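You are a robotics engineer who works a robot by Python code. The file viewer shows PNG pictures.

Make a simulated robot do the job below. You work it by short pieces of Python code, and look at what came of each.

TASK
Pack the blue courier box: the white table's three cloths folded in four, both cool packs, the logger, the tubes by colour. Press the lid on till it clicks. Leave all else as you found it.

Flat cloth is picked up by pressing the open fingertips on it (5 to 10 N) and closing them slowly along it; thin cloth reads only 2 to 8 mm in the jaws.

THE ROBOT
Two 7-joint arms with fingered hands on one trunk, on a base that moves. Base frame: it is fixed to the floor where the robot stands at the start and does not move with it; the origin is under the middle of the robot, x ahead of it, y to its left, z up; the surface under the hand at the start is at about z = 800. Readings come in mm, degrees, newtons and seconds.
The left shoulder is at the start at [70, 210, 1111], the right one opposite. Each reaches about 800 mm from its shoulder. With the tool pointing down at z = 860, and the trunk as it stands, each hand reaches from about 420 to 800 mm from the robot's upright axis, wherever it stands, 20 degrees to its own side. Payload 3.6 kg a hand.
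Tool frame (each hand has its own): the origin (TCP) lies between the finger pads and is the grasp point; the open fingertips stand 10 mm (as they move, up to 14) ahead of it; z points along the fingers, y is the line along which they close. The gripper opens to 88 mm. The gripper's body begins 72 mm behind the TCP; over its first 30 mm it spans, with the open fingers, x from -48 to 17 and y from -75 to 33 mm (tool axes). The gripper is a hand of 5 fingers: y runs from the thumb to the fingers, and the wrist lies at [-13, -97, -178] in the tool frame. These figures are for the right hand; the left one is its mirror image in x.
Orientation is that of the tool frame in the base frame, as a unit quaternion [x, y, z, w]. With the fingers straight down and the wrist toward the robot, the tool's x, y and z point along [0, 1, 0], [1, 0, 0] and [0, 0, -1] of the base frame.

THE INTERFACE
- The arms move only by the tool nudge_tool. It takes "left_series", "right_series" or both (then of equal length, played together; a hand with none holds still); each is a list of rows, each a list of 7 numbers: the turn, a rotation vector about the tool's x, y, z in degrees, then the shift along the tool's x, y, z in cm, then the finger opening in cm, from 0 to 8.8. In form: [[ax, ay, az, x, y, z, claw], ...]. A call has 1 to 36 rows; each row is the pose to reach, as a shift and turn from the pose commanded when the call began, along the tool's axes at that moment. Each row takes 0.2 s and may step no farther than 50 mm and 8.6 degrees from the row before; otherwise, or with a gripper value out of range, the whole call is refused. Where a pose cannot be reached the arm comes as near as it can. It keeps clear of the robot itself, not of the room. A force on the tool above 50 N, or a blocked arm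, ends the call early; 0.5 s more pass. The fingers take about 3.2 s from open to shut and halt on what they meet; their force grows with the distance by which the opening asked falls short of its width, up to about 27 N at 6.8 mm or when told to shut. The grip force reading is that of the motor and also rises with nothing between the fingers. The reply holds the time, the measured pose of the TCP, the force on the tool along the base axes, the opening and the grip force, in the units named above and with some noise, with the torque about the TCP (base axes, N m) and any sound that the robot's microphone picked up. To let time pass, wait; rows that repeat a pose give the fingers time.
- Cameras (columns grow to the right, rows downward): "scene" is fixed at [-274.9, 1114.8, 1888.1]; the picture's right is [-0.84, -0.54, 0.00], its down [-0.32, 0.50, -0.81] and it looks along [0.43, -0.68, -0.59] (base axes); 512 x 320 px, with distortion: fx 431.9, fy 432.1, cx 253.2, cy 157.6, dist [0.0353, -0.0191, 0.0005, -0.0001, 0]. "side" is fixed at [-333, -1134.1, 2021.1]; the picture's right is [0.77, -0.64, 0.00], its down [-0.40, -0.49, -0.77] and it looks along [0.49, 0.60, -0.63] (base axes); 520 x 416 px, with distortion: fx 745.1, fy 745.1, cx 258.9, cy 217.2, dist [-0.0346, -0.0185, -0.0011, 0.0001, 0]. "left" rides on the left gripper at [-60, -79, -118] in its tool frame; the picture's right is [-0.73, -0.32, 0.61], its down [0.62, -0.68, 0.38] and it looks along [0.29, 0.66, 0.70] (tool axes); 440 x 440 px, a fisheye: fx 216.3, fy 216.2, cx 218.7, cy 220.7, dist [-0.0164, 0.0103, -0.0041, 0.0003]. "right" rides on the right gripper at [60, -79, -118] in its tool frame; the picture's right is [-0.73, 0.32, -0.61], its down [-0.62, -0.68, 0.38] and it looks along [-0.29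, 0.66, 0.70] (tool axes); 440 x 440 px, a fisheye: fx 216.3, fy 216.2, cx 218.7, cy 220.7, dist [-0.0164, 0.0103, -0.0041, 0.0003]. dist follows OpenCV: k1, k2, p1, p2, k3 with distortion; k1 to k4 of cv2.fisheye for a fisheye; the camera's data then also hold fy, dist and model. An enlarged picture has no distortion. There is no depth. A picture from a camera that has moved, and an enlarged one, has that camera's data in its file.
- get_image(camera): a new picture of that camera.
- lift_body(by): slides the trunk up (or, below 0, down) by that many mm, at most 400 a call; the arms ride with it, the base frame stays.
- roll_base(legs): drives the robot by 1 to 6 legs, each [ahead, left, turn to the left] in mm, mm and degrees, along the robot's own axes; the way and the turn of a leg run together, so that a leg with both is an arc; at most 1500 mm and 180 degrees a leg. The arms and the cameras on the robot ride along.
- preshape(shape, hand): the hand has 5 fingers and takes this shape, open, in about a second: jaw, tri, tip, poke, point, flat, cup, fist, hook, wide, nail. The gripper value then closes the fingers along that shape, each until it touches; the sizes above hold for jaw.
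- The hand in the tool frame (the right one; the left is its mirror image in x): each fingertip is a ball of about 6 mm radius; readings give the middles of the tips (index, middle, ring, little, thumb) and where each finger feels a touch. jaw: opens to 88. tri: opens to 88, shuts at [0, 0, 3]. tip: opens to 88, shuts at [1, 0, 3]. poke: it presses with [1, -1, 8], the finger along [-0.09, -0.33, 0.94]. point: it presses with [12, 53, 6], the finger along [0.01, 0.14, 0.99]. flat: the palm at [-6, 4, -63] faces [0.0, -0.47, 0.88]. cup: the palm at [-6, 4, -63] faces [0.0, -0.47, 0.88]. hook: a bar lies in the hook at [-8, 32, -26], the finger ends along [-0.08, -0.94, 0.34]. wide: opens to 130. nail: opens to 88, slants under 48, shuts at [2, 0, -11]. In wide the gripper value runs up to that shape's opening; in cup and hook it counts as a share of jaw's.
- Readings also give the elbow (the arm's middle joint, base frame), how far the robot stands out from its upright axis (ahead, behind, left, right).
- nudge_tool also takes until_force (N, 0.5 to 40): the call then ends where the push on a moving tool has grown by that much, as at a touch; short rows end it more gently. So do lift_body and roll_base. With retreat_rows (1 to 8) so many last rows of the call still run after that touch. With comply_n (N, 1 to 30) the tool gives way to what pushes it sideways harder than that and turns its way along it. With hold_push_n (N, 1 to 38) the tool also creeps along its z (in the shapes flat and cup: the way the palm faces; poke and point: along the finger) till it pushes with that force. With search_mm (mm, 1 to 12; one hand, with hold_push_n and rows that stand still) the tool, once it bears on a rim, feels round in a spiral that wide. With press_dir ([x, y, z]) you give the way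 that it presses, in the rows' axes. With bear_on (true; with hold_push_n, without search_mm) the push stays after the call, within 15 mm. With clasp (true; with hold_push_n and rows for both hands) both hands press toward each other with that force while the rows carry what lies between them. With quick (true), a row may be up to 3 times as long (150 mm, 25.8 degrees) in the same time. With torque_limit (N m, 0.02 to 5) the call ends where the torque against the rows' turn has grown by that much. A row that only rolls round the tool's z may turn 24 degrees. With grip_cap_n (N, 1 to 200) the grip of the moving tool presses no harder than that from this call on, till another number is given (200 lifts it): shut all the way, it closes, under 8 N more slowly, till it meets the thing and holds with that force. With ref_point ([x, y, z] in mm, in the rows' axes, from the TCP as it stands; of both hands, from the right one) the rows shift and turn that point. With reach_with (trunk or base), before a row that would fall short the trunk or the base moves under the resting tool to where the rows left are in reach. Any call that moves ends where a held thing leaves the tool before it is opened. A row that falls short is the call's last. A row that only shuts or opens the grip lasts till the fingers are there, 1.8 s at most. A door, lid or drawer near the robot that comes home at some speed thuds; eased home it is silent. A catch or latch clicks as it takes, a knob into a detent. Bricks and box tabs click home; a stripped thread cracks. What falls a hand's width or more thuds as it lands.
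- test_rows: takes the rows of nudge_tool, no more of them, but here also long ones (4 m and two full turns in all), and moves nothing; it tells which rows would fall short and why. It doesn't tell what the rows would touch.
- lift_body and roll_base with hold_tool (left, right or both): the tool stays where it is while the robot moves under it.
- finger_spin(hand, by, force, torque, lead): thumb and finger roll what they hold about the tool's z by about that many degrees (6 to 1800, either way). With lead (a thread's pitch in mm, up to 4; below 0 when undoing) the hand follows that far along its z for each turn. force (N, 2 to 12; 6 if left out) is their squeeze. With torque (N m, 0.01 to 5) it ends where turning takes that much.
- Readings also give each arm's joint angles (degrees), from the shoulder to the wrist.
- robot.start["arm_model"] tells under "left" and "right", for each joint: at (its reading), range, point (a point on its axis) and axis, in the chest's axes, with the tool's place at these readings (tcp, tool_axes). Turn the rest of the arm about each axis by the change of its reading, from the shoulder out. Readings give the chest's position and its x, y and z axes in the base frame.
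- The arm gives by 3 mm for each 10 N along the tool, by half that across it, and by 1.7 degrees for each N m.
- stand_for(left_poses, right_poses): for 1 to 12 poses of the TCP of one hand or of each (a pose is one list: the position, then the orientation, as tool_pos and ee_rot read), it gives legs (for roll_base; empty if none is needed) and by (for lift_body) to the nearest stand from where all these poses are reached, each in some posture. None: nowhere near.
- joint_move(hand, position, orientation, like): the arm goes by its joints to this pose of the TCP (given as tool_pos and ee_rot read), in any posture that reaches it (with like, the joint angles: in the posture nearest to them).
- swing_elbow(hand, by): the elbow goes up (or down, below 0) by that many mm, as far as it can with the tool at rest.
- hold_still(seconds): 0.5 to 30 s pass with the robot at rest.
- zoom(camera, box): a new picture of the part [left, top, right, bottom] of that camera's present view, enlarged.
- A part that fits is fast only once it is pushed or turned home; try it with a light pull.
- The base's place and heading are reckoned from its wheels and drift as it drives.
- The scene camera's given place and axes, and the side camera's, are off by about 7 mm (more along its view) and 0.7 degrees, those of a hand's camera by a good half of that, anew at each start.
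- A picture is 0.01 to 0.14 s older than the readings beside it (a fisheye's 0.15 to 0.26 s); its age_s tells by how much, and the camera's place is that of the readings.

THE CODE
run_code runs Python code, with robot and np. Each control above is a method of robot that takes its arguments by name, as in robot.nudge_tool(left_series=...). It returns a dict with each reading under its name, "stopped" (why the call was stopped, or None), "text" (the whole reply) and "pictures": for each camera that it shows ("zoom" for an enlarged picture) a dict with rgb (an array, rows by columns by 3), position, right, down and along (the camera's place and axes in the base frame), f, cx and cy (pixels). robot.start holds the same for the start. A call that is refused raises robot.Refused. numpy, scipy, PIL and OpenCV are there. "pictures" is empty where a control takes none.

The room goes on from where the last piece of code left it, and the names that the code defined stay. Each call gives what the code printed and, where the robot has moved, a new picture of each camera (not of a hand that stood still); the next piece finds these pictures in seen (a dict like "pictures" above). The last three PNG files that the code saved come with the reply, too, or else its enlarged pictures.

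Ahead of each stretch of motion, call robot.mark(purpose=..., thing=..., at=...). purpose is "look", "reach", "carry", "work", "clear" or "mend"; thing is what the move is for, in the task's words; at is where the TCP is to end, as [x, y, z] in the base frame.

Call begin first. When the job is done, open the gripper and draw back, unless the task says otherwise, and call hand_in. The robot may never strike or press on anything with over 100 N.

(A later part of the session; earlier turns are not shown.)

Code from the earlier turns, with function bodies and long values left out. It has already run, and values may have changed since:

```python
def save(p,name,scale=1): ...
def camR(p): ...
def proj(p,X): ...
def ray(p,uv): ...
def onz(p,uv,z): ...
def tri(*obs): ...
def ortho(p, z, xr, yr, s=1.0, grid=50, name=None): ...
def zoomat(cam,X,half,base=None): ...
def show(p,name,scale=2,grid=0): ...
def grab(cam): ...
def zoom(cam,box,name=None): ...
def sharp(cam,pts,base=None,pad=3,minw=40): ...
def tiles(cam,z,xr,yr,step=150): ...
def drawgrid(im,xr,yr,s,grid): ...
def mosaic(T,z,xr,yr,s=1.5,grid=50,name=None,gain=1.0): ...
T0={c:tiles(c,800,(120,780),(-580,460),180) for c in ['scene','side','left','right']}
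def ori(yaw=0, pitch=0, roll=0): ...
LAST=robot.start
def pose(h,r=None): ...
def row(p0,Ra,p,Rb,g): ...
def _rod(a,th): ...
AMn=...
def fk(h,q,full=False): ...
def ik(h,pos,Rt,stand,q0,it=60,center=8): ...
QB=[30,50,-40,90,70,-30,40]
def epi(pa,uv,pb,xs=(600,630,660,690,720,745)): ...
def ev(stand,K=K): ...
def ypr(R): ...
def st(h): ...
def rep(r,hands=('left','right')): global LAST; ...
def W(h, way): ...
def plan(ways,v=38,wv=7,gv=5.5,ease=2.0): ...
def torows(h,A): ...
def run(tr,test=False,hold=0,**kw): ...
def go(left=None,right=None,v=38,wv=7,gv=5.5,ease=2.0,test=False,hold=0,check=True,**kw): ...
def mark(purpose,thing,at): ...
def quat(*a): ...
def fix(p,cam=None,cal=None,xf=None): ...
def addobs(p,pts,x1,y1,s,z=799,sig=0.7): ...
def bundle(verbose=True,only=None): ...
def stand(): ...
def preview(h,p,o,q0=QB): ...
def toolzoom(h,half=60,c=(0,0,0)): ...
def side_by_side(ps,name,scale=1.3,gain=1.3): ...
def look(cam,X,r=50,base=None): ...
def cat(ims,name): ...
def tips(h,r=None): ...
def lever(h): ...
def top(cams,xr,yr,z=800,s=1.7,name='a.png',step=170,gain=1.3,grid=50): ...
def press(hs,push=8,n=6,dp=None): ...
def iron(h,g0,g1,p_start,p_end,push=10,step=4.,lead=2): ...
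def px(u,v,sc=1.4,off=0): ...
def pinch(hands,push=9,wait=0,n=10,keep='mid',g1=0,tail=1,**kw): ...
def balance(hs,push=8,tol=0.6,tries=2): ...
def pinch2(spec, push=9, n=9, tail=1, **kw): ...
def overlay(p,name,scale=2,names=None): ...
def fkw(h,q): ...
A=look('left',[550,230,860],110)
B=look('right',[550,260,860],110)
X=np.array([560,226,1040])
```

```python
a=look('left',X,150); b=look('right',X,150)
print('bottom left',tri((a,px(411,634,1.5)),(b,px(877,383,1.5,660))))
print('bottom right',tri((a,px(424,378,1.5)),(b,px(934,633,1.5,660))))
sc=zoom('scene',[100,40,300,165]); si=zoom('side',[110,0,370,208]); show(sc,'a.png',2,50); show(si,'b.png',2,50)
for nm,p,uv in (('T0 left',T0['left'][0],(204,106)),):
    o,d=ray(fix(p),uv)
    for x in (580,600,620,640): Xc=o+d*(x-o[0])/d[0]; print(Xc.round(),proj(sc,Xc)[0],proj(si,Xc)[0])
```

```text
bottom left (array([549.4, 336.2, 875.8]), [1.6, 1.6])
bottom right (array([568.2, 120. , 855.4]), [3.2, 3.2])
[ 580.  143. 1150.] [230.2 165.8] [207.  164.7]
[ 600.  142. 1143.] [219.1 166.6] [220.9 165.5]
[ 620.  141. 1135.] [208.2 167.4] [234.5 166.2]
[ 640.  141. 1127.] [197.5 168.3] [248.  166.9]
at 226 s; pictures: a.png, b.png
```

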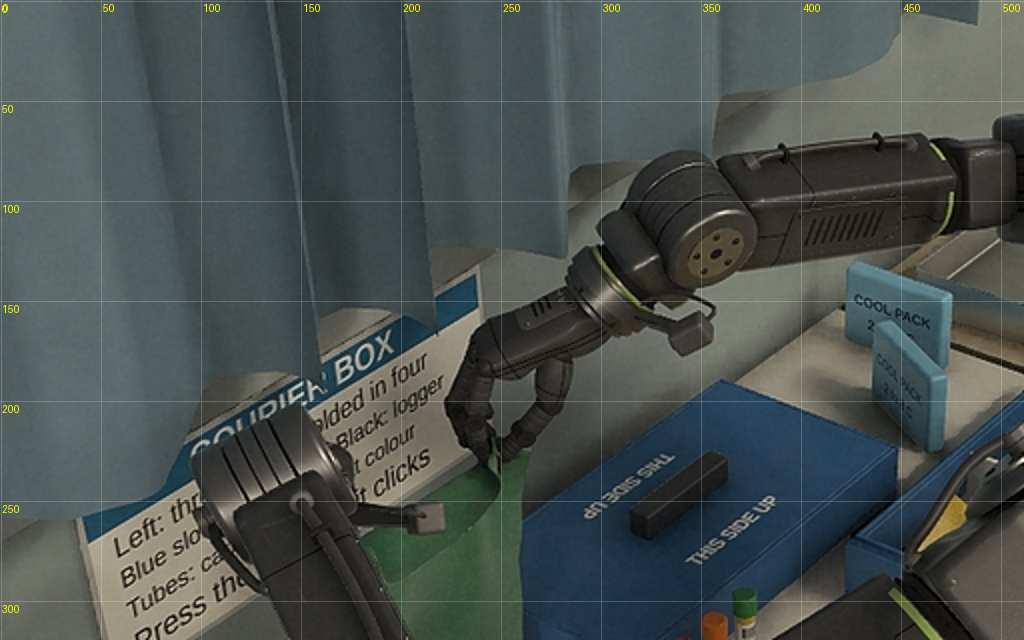

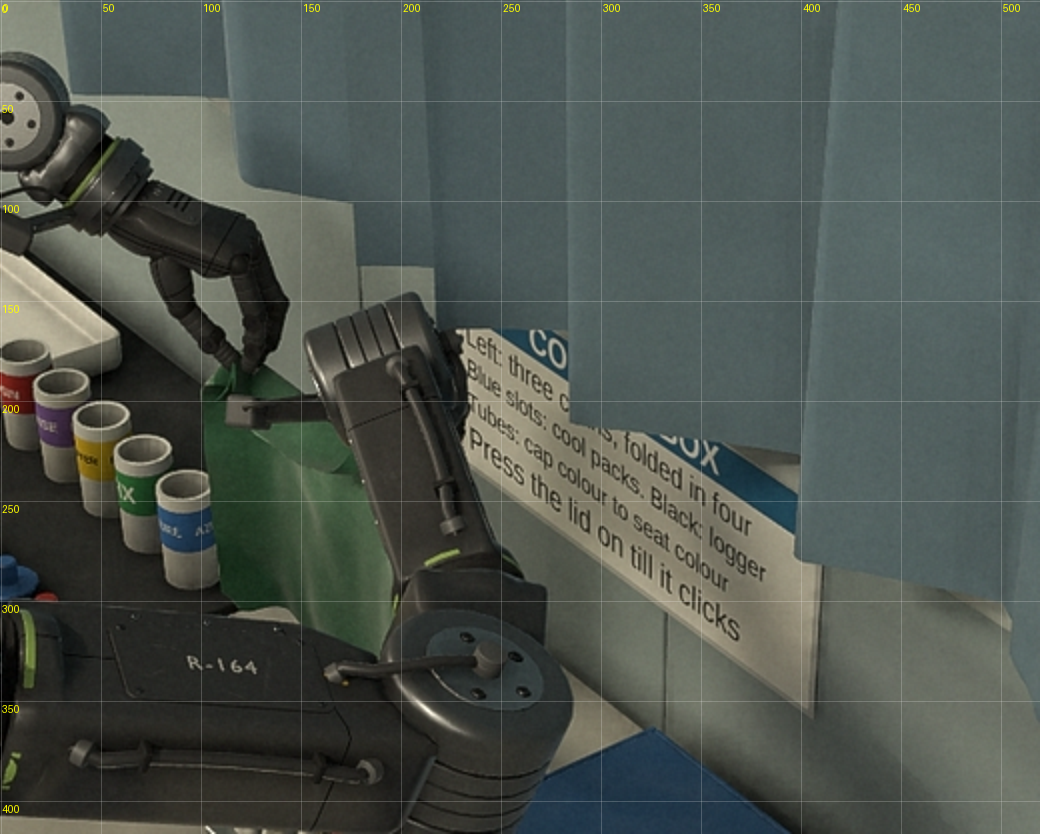

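```python
import inspect
print(st('left'), st('right'))
print(LAST['text'] if 'text' in LAST else LAST.keys())
```

```text
[ 553.8  306.5 1073.1  -49.3   13.7   -0.9    0. ] [ 551.8  142.5 1064.3   46.4   13.9    2.7    0. ]
time: 222.6
left_tool_pos: [553.8, 306.5, 1073.1]
left_ee_rot: [0.931, 0.344, 0.034, 0.115]
left_contact_force: [0.4, -0.3, 0.0]
left_wrist_torque: [-0.07, 0.04, -0.12]
left_gripper_width: 4.4
left_grip_force: 13.8
left_shape: jaw
left_fingertips: [[-4.8, 8.2, 3.5], [7.9, 9.1, 3.0], [22.7, 3.3, -0.1], [34.9, 4.3, -10.5], [-1.1, -2.3, 0.1]]
left_joint angles: [42.0, 50.1, -32.9, 97.5, 81.8, -61.0, -23.0]
left_elbow: [214.0, 528.9, 1146.0]
right_tool_pos: [551.8, 142.5, 1064.3]
right_ee_rot: [0.366, 0.922, 0.121, 0.023]
right_contact_force: [-2.5, 3.4, -6.5]
right_wrist_torque: [0.1, -0.05, -0.01]
right_gripper_width: 9.3
right_grip_force: 13.9
right_shape: jaw
right_fingertips: [[6.2, 10.8, 3.4], [-9.2, 11.3, 3.2], [-23.3, 6.4, -0.6], [-34.3, 8.3, -9.8], [0.7, -0.2, -0.7]]
right_joint angles: [67.4, 25.1, -72.8, 95.0, 53.8, -49.6, 24.2]
right_elbow: [323.0, -223.0, 1181.0]
trunk travel left (down, up): [-819.0, 121.0]
robot x, y, heading: [-12.6, 93.3, -0.4]
stands out: [620.0, 270.0, 510.0, 380.0]
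chest position: [-13.2, 95.2, 1284.5]
chest axes: [[1.0, -0.005, -0.0024], [0.005, 1.0, -0.0008], [0.0024, 0.0008, 1.0]]
stops so far: 1, the hardest at 66 N
stopped: the force on the tool passed its limit at 66 N (the readings are from after the stop); the commanded pose is now the measured one
at 226 s; pictures: none, as the robot has not moved
```

```python
side_by_side([grab('scene'),grab('side')],'a.png',scale=1.8)
side_by_side([grab('left'),grab('right')],'b.png',scale=1.6)
```

```text
at 226 s; pictures: a.png, b.png
```

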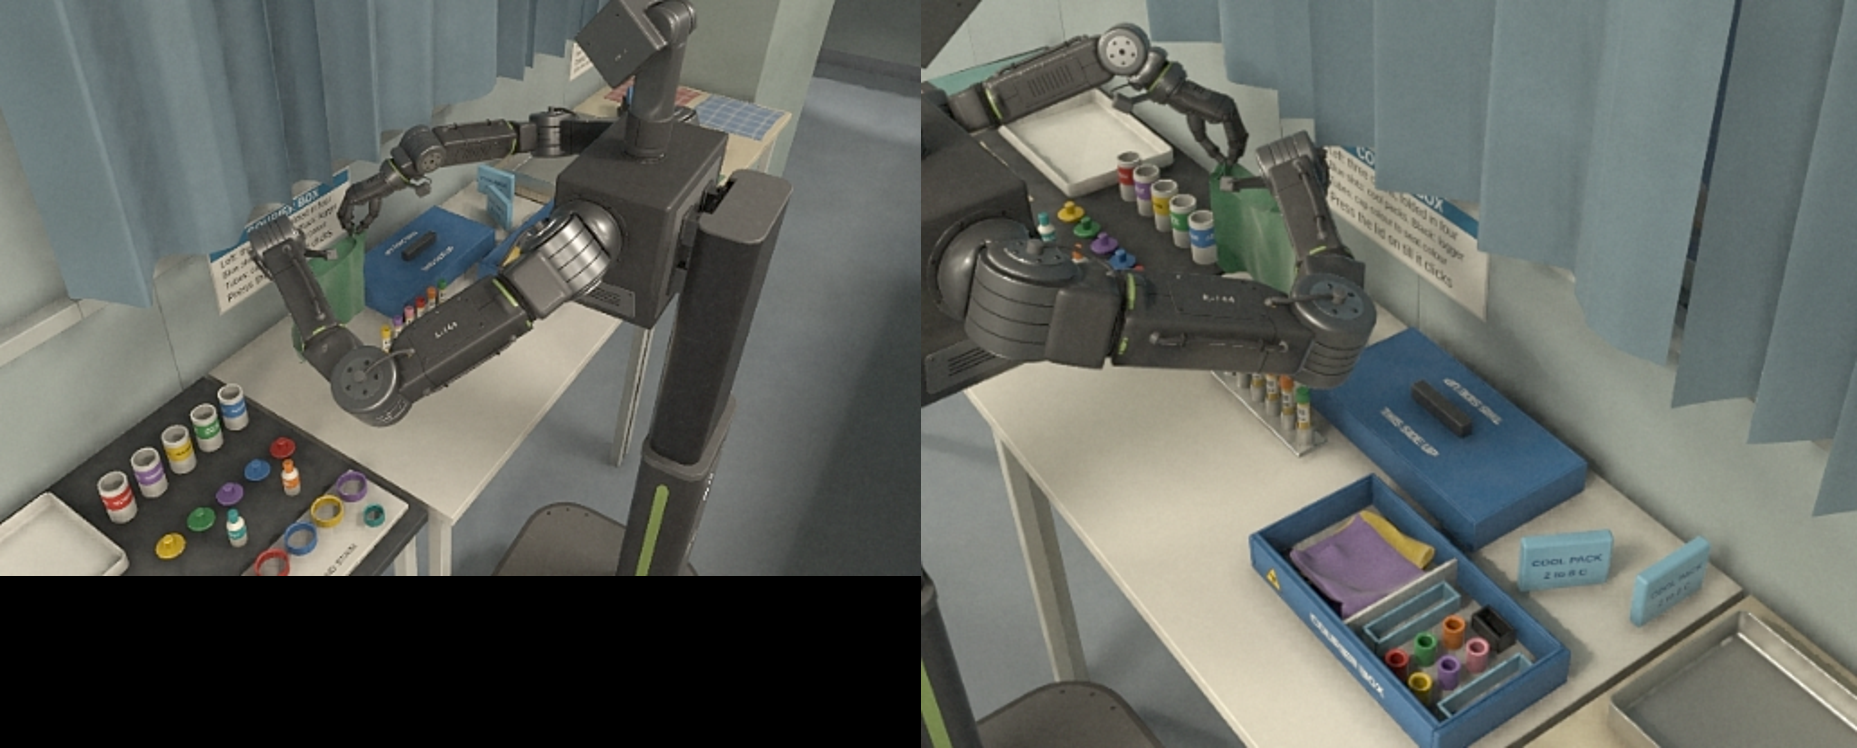

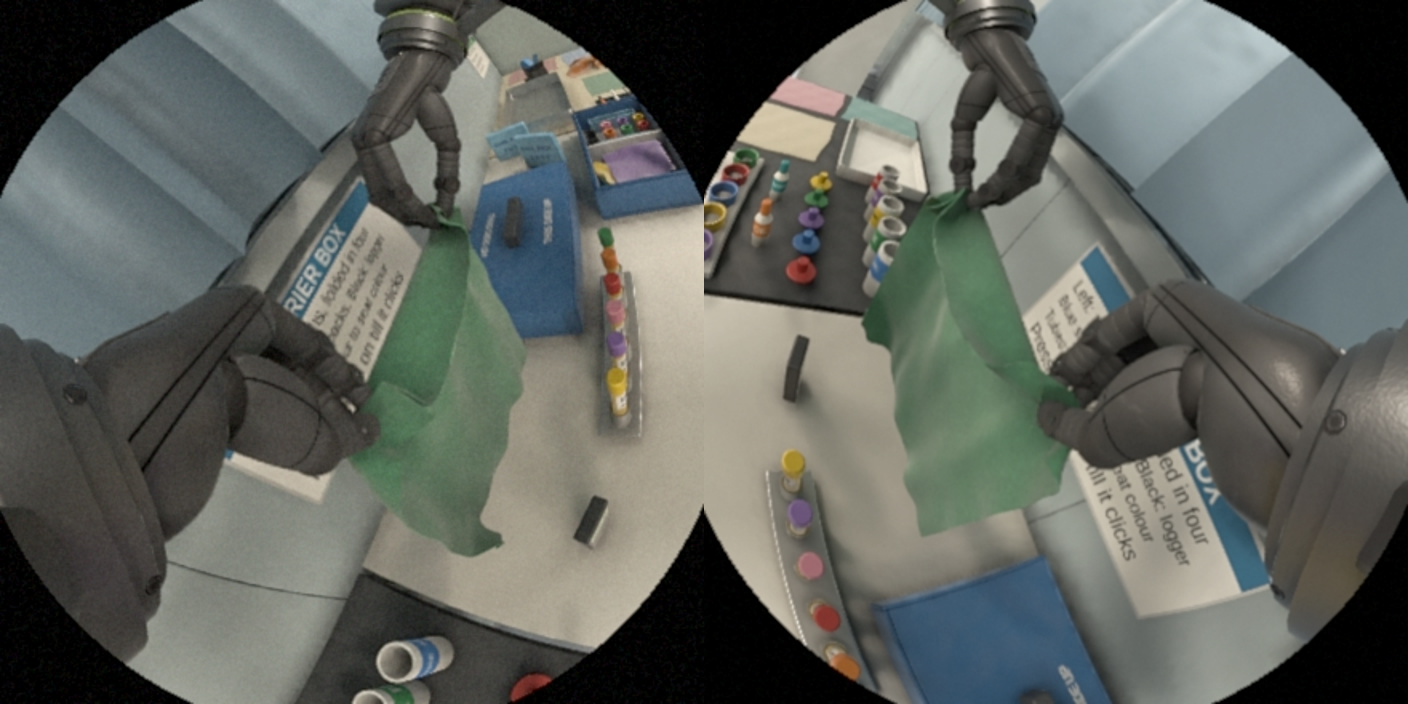

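```python
print(AMn['left']['rg'], AMn['right']['rg'])
L=[[527,305,1072,-44,18,0],[505,300,1110,-38,24,0],[490,290,1150,-33,28,0]]
Rr=[[525,141,1064,42,18,0],[503,135,1105,37,24,0],[490,125,1148,33,28,0]]
go(left=L,right=Rr,test=True)
for ch in (1284.5,1340,1380):
  for name,Ls,Rs in (('a',L[-1],Rr[-1]),('b',[405,172,1150,-30,28,0],[405,8,1150,30,28,0]),('c',[405,172,1015,-30,20,0],[405,8,1015,30,20,0]),('d',[190,172,822,-30,20,0],[190,8,822,30,20,0])):
    out=[]
    for h,w in (('left',Ls),('right',Rs)):
        q,e,m,el=ik(h,w[:3],ori(*w[3:6]),(-12.6,93.3,-.4,ch),QB); out.append((np.round(q).astype(int).tolist(),round(e),round(m)))
    print(ch,name,out)
```

```text
[[ -66.  170.]
 [ -23.  147.]
 [-147.  147.]
 [   2.  144.]
 [-164.  164.]
 [ -81.   81.]
 [-172.  172.]] [[ -66.  170.]
 [ -23.  147.]
 [-147.  147.]
 [   2.  144.]
 [-164.  164.]
 [ -81.   81.]
 [-172.  172.]]
6 rows: ['every row is in reach']
1284.5 a [([41, 74, -40, 129, 57, -37, 27], 0, 15), ([72, 33, -76, 124, 24, -65, 63], 0, 16)]
1284.5 b [([53, 55, -54, 144, 35, -66, 52], 26, 0), ([54, 56, -56, 144, 35, -64, 53], 25, 0)]
1284.5 c [([27, 51, -56, 139, 11, -61, 49], 0, 5), ([27, 52, -56, 139, 12, -60, 48], 0, 5)]
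1284.5 d [([-45, 34, -35, 124, -52, -22, 56], 0, 20), ([-45, 34, -34, 124, -50, -21, 54], 0, 20)]
1340 a [([31, 72, -41, 127, 47, -31, 29], 0, 17), ([54, 31, -68, 122, 15, -63, 53], 0, 18)]
1340 b [([29, 51, -45, 144, 19, -62, 45], 16, 0), ([32, 54, -49, 144, 19, -60, 48], 15, 0)]
1340 c [([14, 47, -51, 132, 4, -53, 44], 0, 12), ([15, 48, -51, 132, 5, -52, 43], 0, 12)]
1340 d [([-47, 20, -25, 111, -43, -6, 39], 0, 19), ([-46, 21, -25, 111, -40, -6, 37], 0, 20)]
1380 a [([25, 70, -41, 124, 40, -27, 30], 0, 20), ([43, 29, -63, 120, 10, -59, 47], 0, 22)]
1380 b [([21, 52, -48, 144, 7, -58, 48], 1, 0), ([21, 52, -48, 144, 8, -57, 48], 0, 0)]
1380 c [([8, 44, -49, 126, 0, -46, 42], 0, 18), ([9, 45, -49, 126, 1, -46, 41], 0, 18)]
1380 d [([-44, 14, -21, 101, -34, 2, 27], 0, 22), ([-44, 16, -22, 101, -32, 2, 26], 0, 22)]
at 226 s; pictures: scene, side
```

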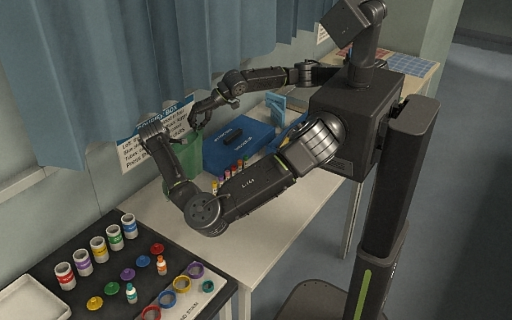

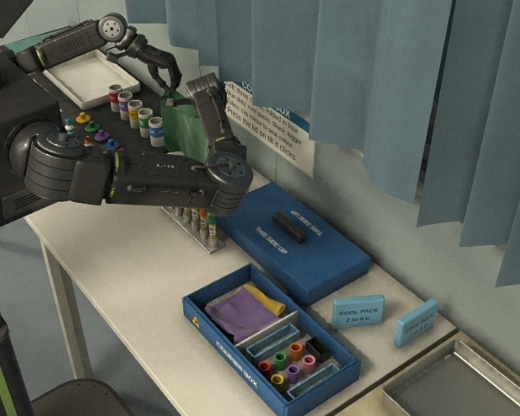

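```python
for ch in (1340,1360):
  for yw,pt in ((30,10),(30,0),(45,10),(45,20),(45,0)):
    out=[]
    for h,w in (('left',[410,175,1130,-yw,pt,0]),('right',[410,10,1130,yw,pt,0])):
        q,e,m,el=ik(h,w[:3],ori(*w[3:6]),(-12.6,93.3,-.4,ch),QB); out.append((np.round(q).astype(int).tolist(),round(e),round(m)))
    print(ch,yw,pt,out)
for ch in (1340,1360):
  for yw,pt in ((45,10),(45,20),(35,20)):
    out=[]
    for h,w in (('left',[190,175,822,-yw,pt,0]),('right',[190,10,822,yw,pt,0])):
        q,e,m,el=ik(h,w[:3],ori(*w[3:6]),(-12.6,93.3,-.4,ch),QB); out.append((np.round(q).astype(int).tolist(),round(e),round(m)))
    print('low',ch,yw,pt,out)
```

```text
1340 30 10 [([72, 55, -84, 140, 37, -67, 63], 0, 4), ([73, 54, -84, 140, 37, -66, 62], 0, 4)]
1340 30 0 [([94, 50, -101, 135, 52, -63, 65], 0, 9), ([94, 49, -101, 134, 52, -63, 65], 0, 10)]
1340 45 10 [([62, 58, -71, 136, 50, -57, 37], 0, 8), ([63, 57, -72, 136, 50, -57, 37], 0, 8)]
1340 45 20 [([43, 60, -57, 139, 40, -50, 34], 0, 5), ([44, 59, -57, 139, 40, -50, 34], 0, 5)]
1340 45 0 [([82, 54, -88, 132, 61, -60, 40], 0, 12), ([82, 53, -89, 131, 61, -59, 39], 0, 13)]
1360 30 10 [([65, 55, -80, 139, 33, -67, 61], 0, 5), ([65, 54, -81, 139, 33, -66, 60], 0, 5)]
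1360 30 0 [([87, 50, -99, 134, 48, -64, 65], 0, 10), ([87, 50, -99, 134, 48, -64, 64], 0, 10)]
1360 45 10 [([56, 57, -70, 135, 46, -56, 36], 0, 9), ([57, 57, -70, 135, 47, -56, 35], 0, 9)]
1360 45 20 [([38, 59, -56, 138, 37, -48, 33], 0, 6), ([39, 58, -57, 137, 37, -48, 32], 0, 7)]
1360 45 0 [([76, 54, -86, 131, 57, -59, 39], 0, 13), ([77, 53, -87, 131, 57, -59, 39], 0, 13)]
low 1340 45 10 [([-27, 42, -46, 116, -18, -24, 30], 0, 28), ([-27, 42, -47, 116, -17, -24, 29], 0, 28)]
low 1340 45 20 [([-37, 35, -34, 111, -14, -5, 18], 0, 29), ([-36, 36, -35, 111, -13, -5, 17], 0, 30)]
low 1340 35 20 [([-44, 25, -27, 111, -32, -6, 31], 0, 22), ([-43, 26, -28, 111, -31, -6, 30], 0, 23)]
low 1360 45 10 [([-28, 39, -45, 112, -17, -20, 27], 0, 32), ([-27, 39, -45, 112, -16, -20, 26], 0, 32)]
low 1360 45 20 [([-36, 33, -35, 106, -11, -2, 14], 0, 30), ([-35, 34, -36, 106, -10, -2, 13], 0, 31)]
low 1360 35 20 [([-43, 23, -26, 106, -29, -2, 26], 0, 23), ([-42, 24, -27, 106, -28, -2, 26], 0, 24)]
at 226 s; pictures: none, as the robot has not moved
```

```python
mark('carry','green cloth',[514,135,1138])
go(left=[[535,305,1071,-47,15,0],[516,302,1076,-43,17,0]],right=[[533,140,1064,45,15,0],[514,132,1076,43,17,0]],v=25,until_force=12)
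if not LAST['stopped']:
    rep(robot.lift_body(by=62))
side_by_side([grab('left'),grab('right')],'b.png',scale=1.6)
```

```text
t 229.2 stopped: None base [-12.9, 93.2, -0.4] chest 1283.0
  left [ 515.7  303.1 1073.3] ypr [-43.5  16.5   0. ] F [-0.3, 0.2, 0.0] w 3.4 gf 6.2 q [33, 57, -30, 112, 74, -53, -9]
  right [ 515.1  132.2 1076.1] ypr [43.4 16.8 -0.8] F [-0.3, 1.3, -0.5] w 9.3 gf 14.4 q [64, 29, -72, 109, 40, -56, 37]
  > left joints allow a turn about the tool's z of: [130.0, -60.0]
  > right joints allow a turn about the tool's z of: [160.0, -130.0]
  > stops so far: 1, the hardest at 66 N
t 231.0 stopped: None base [-12.9, 93.2, -0.4] chest 1344.7
  left [ 516.1  303.4 1134. ] ypr [-43.3  16.4  -0.1] F [-0.6, 0.6, 0.2] w 3.4 gf 6.1 q [33, 58, -30, 112, 74, -53, -9]
  right [ 515.9  132.6 1138. ] ypr [43.4 16.8 -0.8] F [-0.9, 0.8, -1.0] w 9.3 gf 14.6 q [65, 29, -72, 109, 40, -56, 37]
  > stops so far: 1, the hardest at 66 N
at 231 s; pictures: scene, right, left, side, b.png
```

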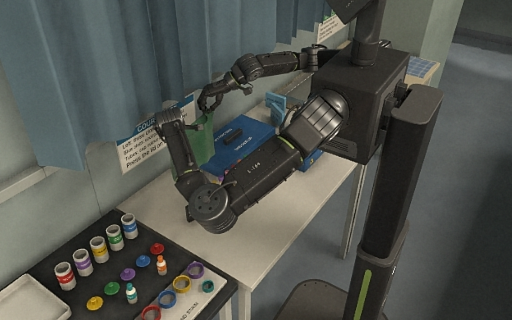

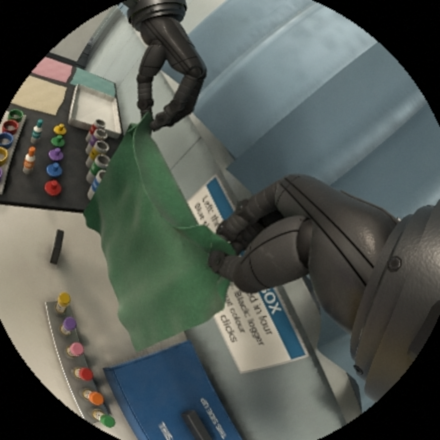

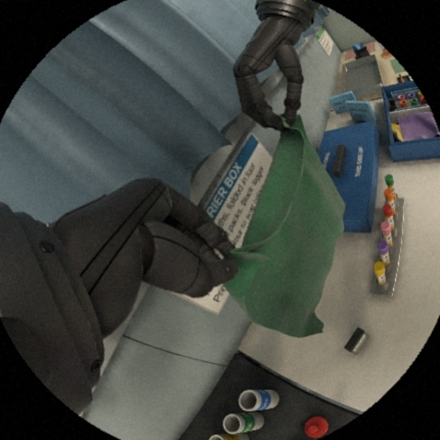

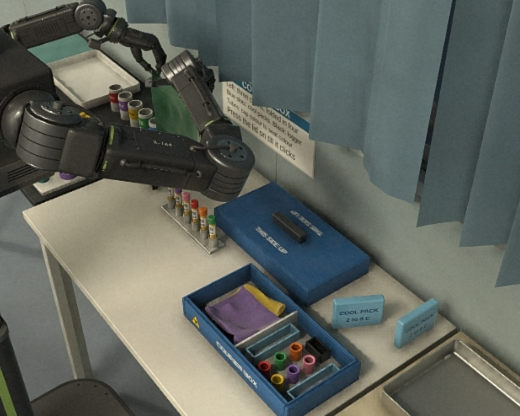

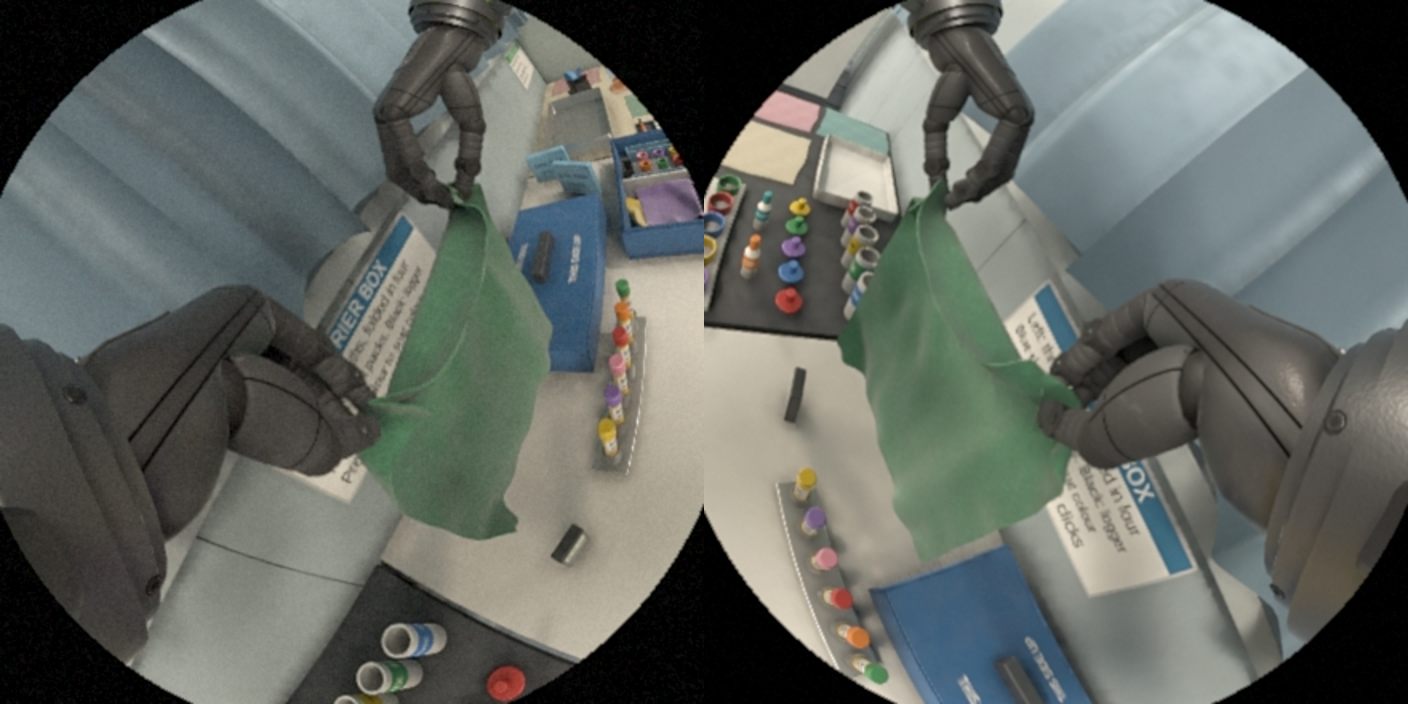

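```python
pl=zoom('left',[180,90,380,350]); pr=zoom('right',[60,90,280,370])
side_by_side([pl,pr],'a.png',scale=1.3)
print(pl['rgb'].shape,pr['rgb'].shape,LAST['left_fingertips'])
```

```text
(440, 440, 3) (440, 440, 3) [[-5.4, 8.9, 2.8], [10.5, 7.9, 4.1], [23.1, 1.5, 0.1], [36.0, 3.7, -9.9], [-1.1, -4.0, 1.0]]
at 231 s; pictures: a.png
```

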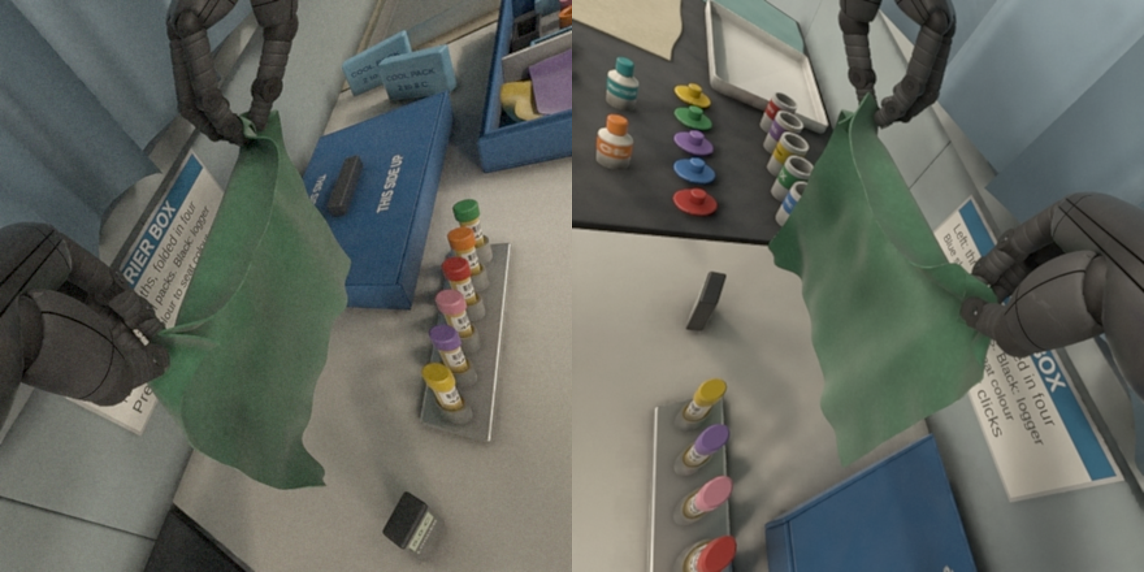

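```python
a=tri((pl,(325/1.3,485/1.3)),(pr,((772-572)/1.3,262/1.3))); print(a)
b=tri((pl,(349/1.3,262/1.3)),(pr,((843-572)/1.3,466/1.3))); print(b)
```

```text
(array([518. , 308.5, 910.2]), [1.4, 1.4])
(array([534. ,  85.6, 923.7]), [1.0, 1.0])
at 231 s; pictures: none, as the robot has not moved
```

```python
mark('carry','green cloth',[184,14,856])
rep(robot.lift_body(by=26))
xs=[(470,1162,16),(415,1155,14),(395,1100,14),(393,1028,16),(300,938,18),(186,856,20)]
ys=[262,205,188,185,185,185]
L=[[x,y,z,-43,p,0] for (x,z,p),y in zip(xs,ys)]
Rr=[[x,y-171,z,43,p,0] for (x,z,p),y in zip(xs,ys)]
go(left=L,right=Rr,v=26,test=True)
```

```text
t 232.2 stopped: None base [-12.9, 93.2, -0.4] chest 1370.8
  left [ 516.2  303.3 1160.3] ypr [-43.3  16.4  -0.1] F [-1.5, 0.1, 0.2] w 3.4 gf 6.6 q [33, 58, -30, 112, 74, -53, -9]
  right [ 515.5  132.5 1164. ] ypr [43.4 16.8 -0.8] F [-0.5, 1.0, -0.9] w 9.3 gf 14.2 q [65, 29, -72, 109, 40, -56, 37]
  > stops so far: 1, the hardest at 66 N
23 rows: ['every row is in reach']
at 232 s; pictures: scene, right, left, side
```

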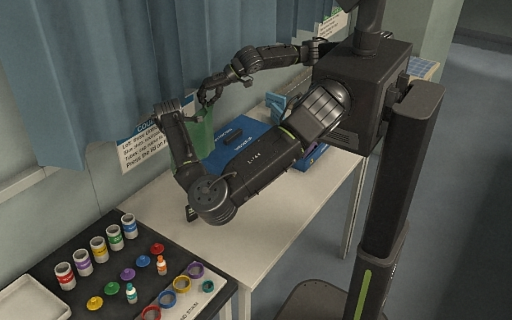

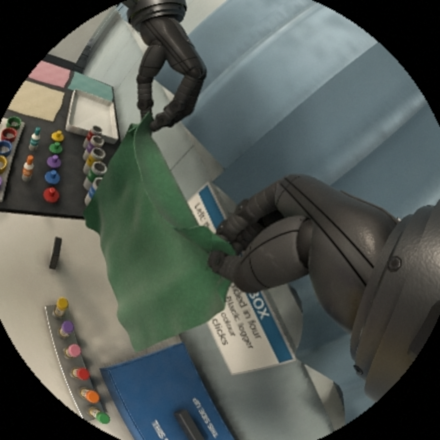

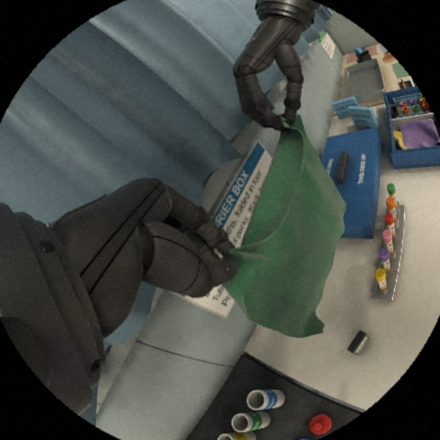

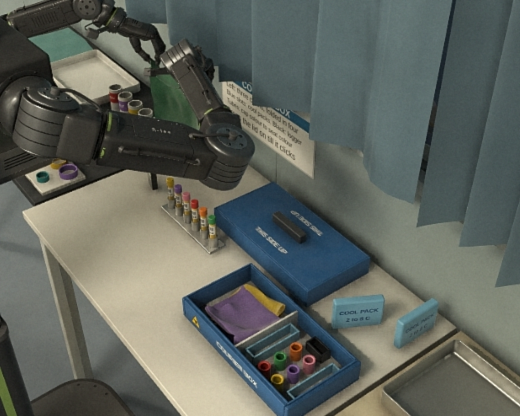

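```python
xs=[(470,1162,16),(415,1155,14),(394,1105,14),(392,1055,16)]
ys=[262,208,192,190]
L=[[x,y,z,-43,p,0] for (x,z,p),y in zip(xs,ys)]
Rr=[[x,y-171,z,43,p,0] for (x,z,p),y in zip(xs,ys)]
go(left=L,right=Rr,v=24)
pl=zoom('left',[180,90,380,350]); pr=zoom('right',[60,90,280,370])
side_by_side([pl,pr],'a.png',scale=1.5)
```

```text
t 236.1 stopped: None base [-12.9, 93.2, -0.4] chest 1370.7
  left [ 391.8  189.6 1055. ] ypr [-42.7  16.    0.2] F [-0.6, 0.5, 0.2] w 0.0 gf 6.5 q [12, 50, -40, 133, 30, -49, 19]
  right [ 392.3   19.  1055.2] ypr [43.1 16.1 -0.2] F [-0.2, 0.1, -0.8] w 9.1 gf 13.9 q [41, 56, -74, 132, 18, -44, 45]
  > left joints allow a turn about the tool's z of: [270.0, -50.0]
  > right joints allow a turn about the tool's z of: [40.0, -40.0]
  > stops so far: 1, the hardest at 66 N
at 236 s; pictures: scene, right, left, side, a.png
```

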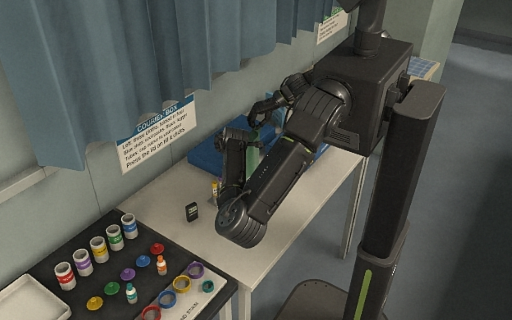

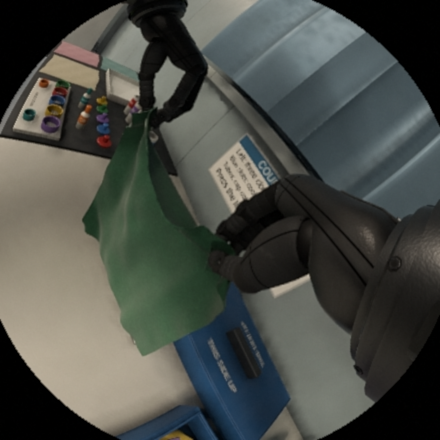

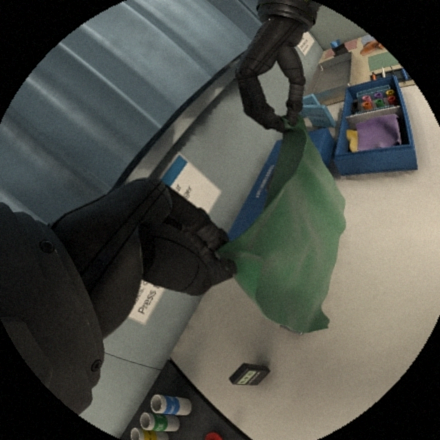

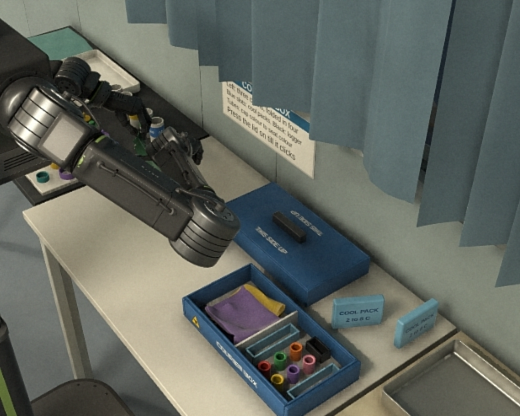

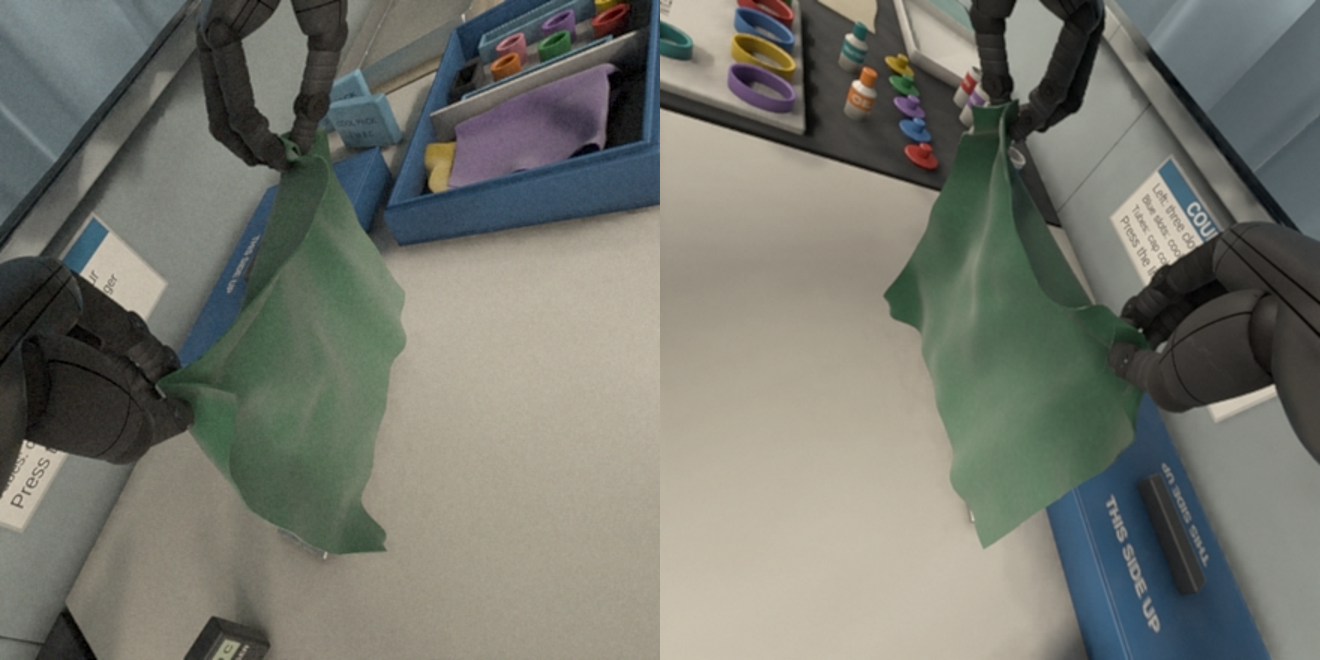

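```python
mark('carry','green cloth',[178,19,846])
xs=[(378,1030,16),(290,940,18),(178,846,20)]
L=[[x,190,z,-43,p,0] for (x,z,p) in xs]
Rr=[[x,19,z,43,p,0] for (x,z,p) in xs]
go(left=L,right=Rr,v=24)
pl=zoom('left',[130,90,380,400]); pr=zoom('right',[60,90,310,400])
side_by_side([pl,pr],'a.png',scale=1.5)
```

```text
t 240.8 stopped: None base [-12.9, 93.2, -0.4] chest 1371.5
  left [178.6 190.4 846.6] ypr [-43.3  19.9  -0.1] F [-0.2, 0.8, 0.3] w 0.2 gf 6.3 q [-40, 35, -31, 110, -14, -2, 17]
  right [178.5  19.5 845.7] ypr [43.  19.9 -0. ] F [-0.9, 0.2, -0.9] w 9.1 gf 13.6 q [-19, 45, -61, 109, -71, -22, 86]
  > left joints allow a turn about the tool's z of: [90.0, -50.0]
  > right joints allow a turn about the tool's z of: [110.0, -90.0]
  > stops so far: 1, the hardest at 66 N
at 241 s; pictures: scene, right, left, side, a.png
```

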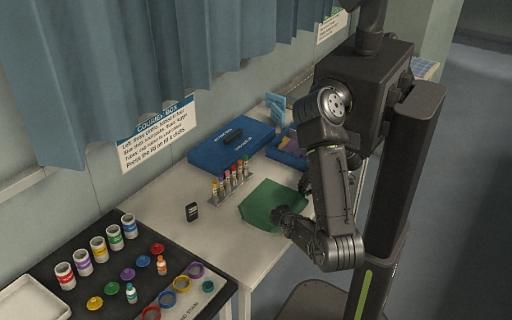

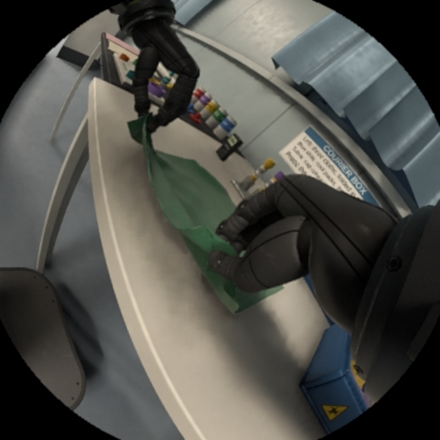

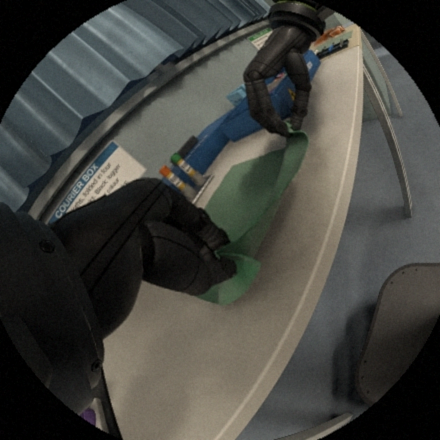

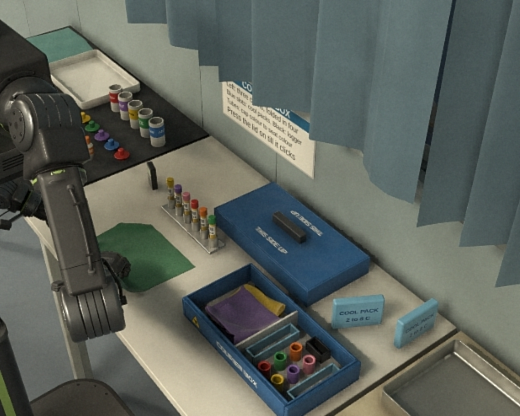

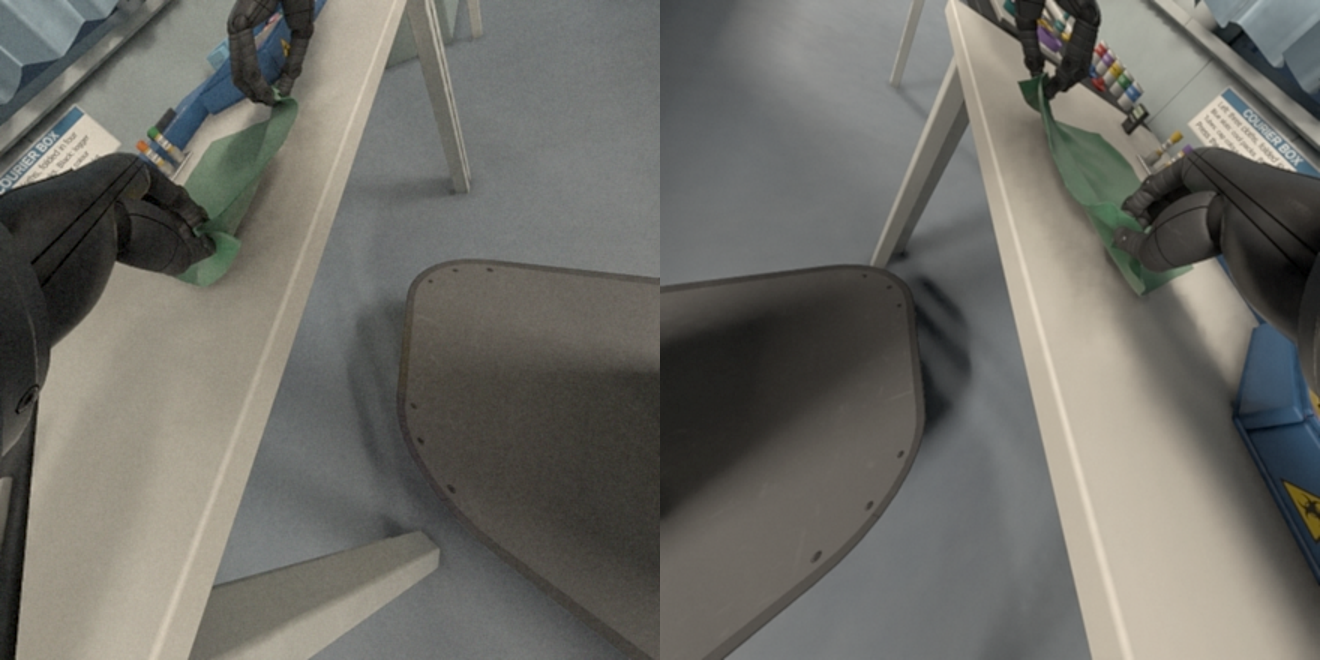

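```python
T=top(['scene','side'],(120,470),(-80,280),z=801,s=2.2,name='a.png',step=180)
```

```text
at 241 s; pictures: a.png
```

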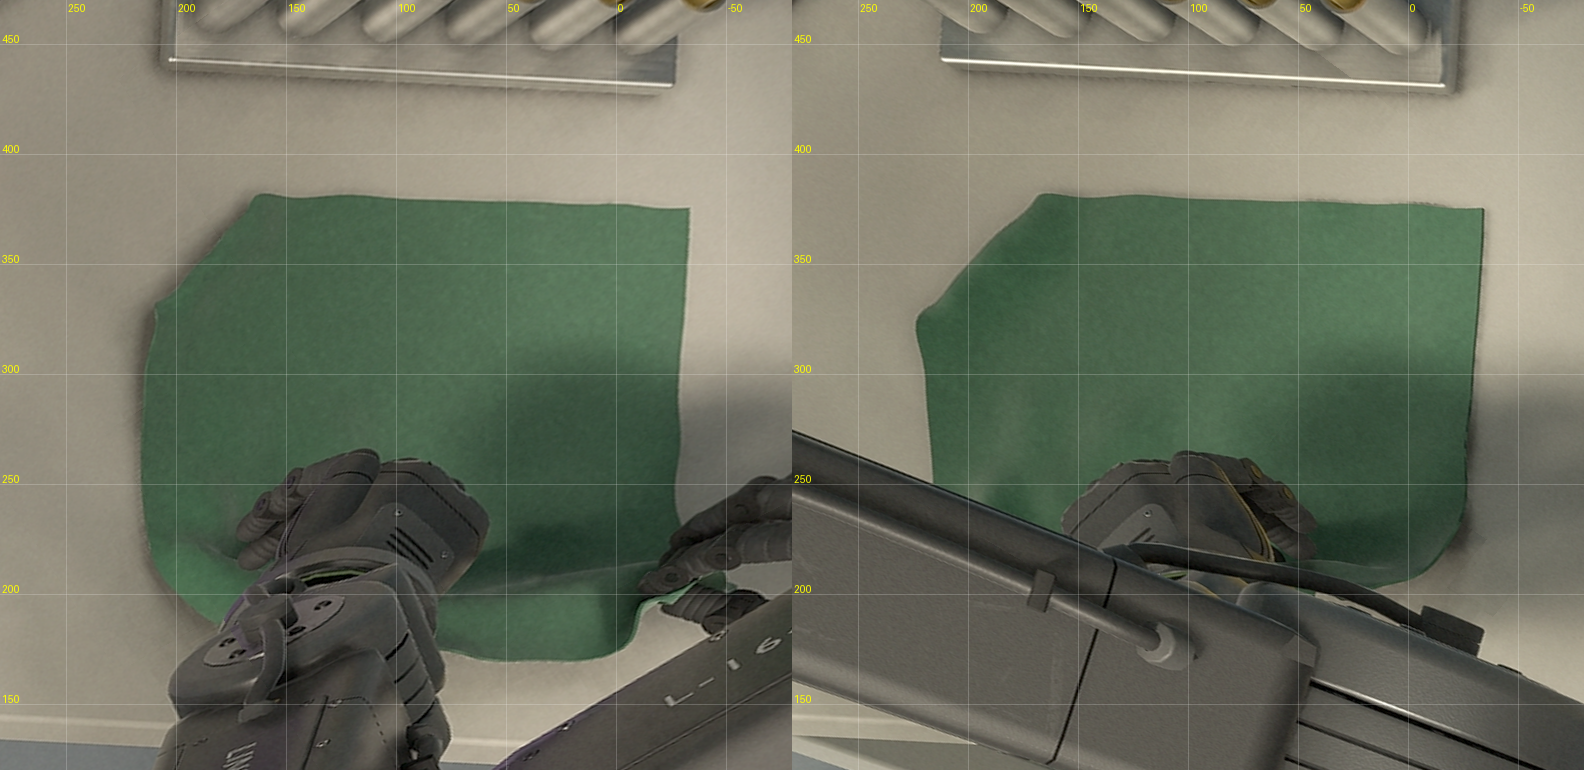

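```python
mark('carry','green cloth',[178,19,822])
go(left=[[178,190,822,-43,18,0]],right=[[178,19,822,43,18,0]],v=20,ease=1)
mark('clear','green cloth',[225,5,880])
go(left=[[178,190,824,-43,18,0,20],[190,190,852,-40,14,0,36],[235,190,885,-25,6,0,44]],
   right=[[178,19,824,43,18,0,24],[190,17,852,40,14,0,38],[235,5,885,25,6,0,44]],v=24)
T=top(['scene','side'],(100,450),(-80,280),z=801,s=2.2,name='a.png',step=180)
```

```text
t 241.9 stopped: None base [-12.9, 93.2, -0.4] chest 1371.5
  left [178.1 190.4 821.3] ypr [-42.9  18.2   0.1] F [-0.8, 0.6, 0.8] w 0.0 gf 6.4 q [-37, 32, -32, 104, -14, -2, 16]
  right [177.7  19.4 821.8] ypr [42.9 18.5  0.3] F [-0.4, 0.7, -0.7] w 9.1 gf 14.6 q [-19, 43, -60, 104, -72, -20, 88]
  > left joints allow a turn about the tool's z of: [90.0, -50.0]
  > right joints allow a turn about the tool's z of: [110.0, -90.0]
  > stops so far: 1, the hardest at 66 N
t 244.9 stopped: None base [-12.9, 93.2, -0.4] chest 1370.6
  left [235.9 189.6 885.3] ypr [-24.9   5.7  -0.1] F [-0.2, 0.6, 0.6] w 43.1 gf 0.0 q [-35, 25, -29, 124, -12, -40, 20]
  right [235.4   4.4 884.9] ypr [25.   5.9 -0.3] F [-0.1, -0.4, -0.6] w 43.9 gf 0.1 q [-6, 46, -66, 123, -27, -53, 62]
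  > left joints allow a turn about the tool's z of: [250.0, -30.0]
  > right joints allow a turn about the tool's z of: [80.0, -90.0]
  > stops so far: 1, the hardest at 66 N
at 245 s; pictures: scene, right, left, side, a.png
```

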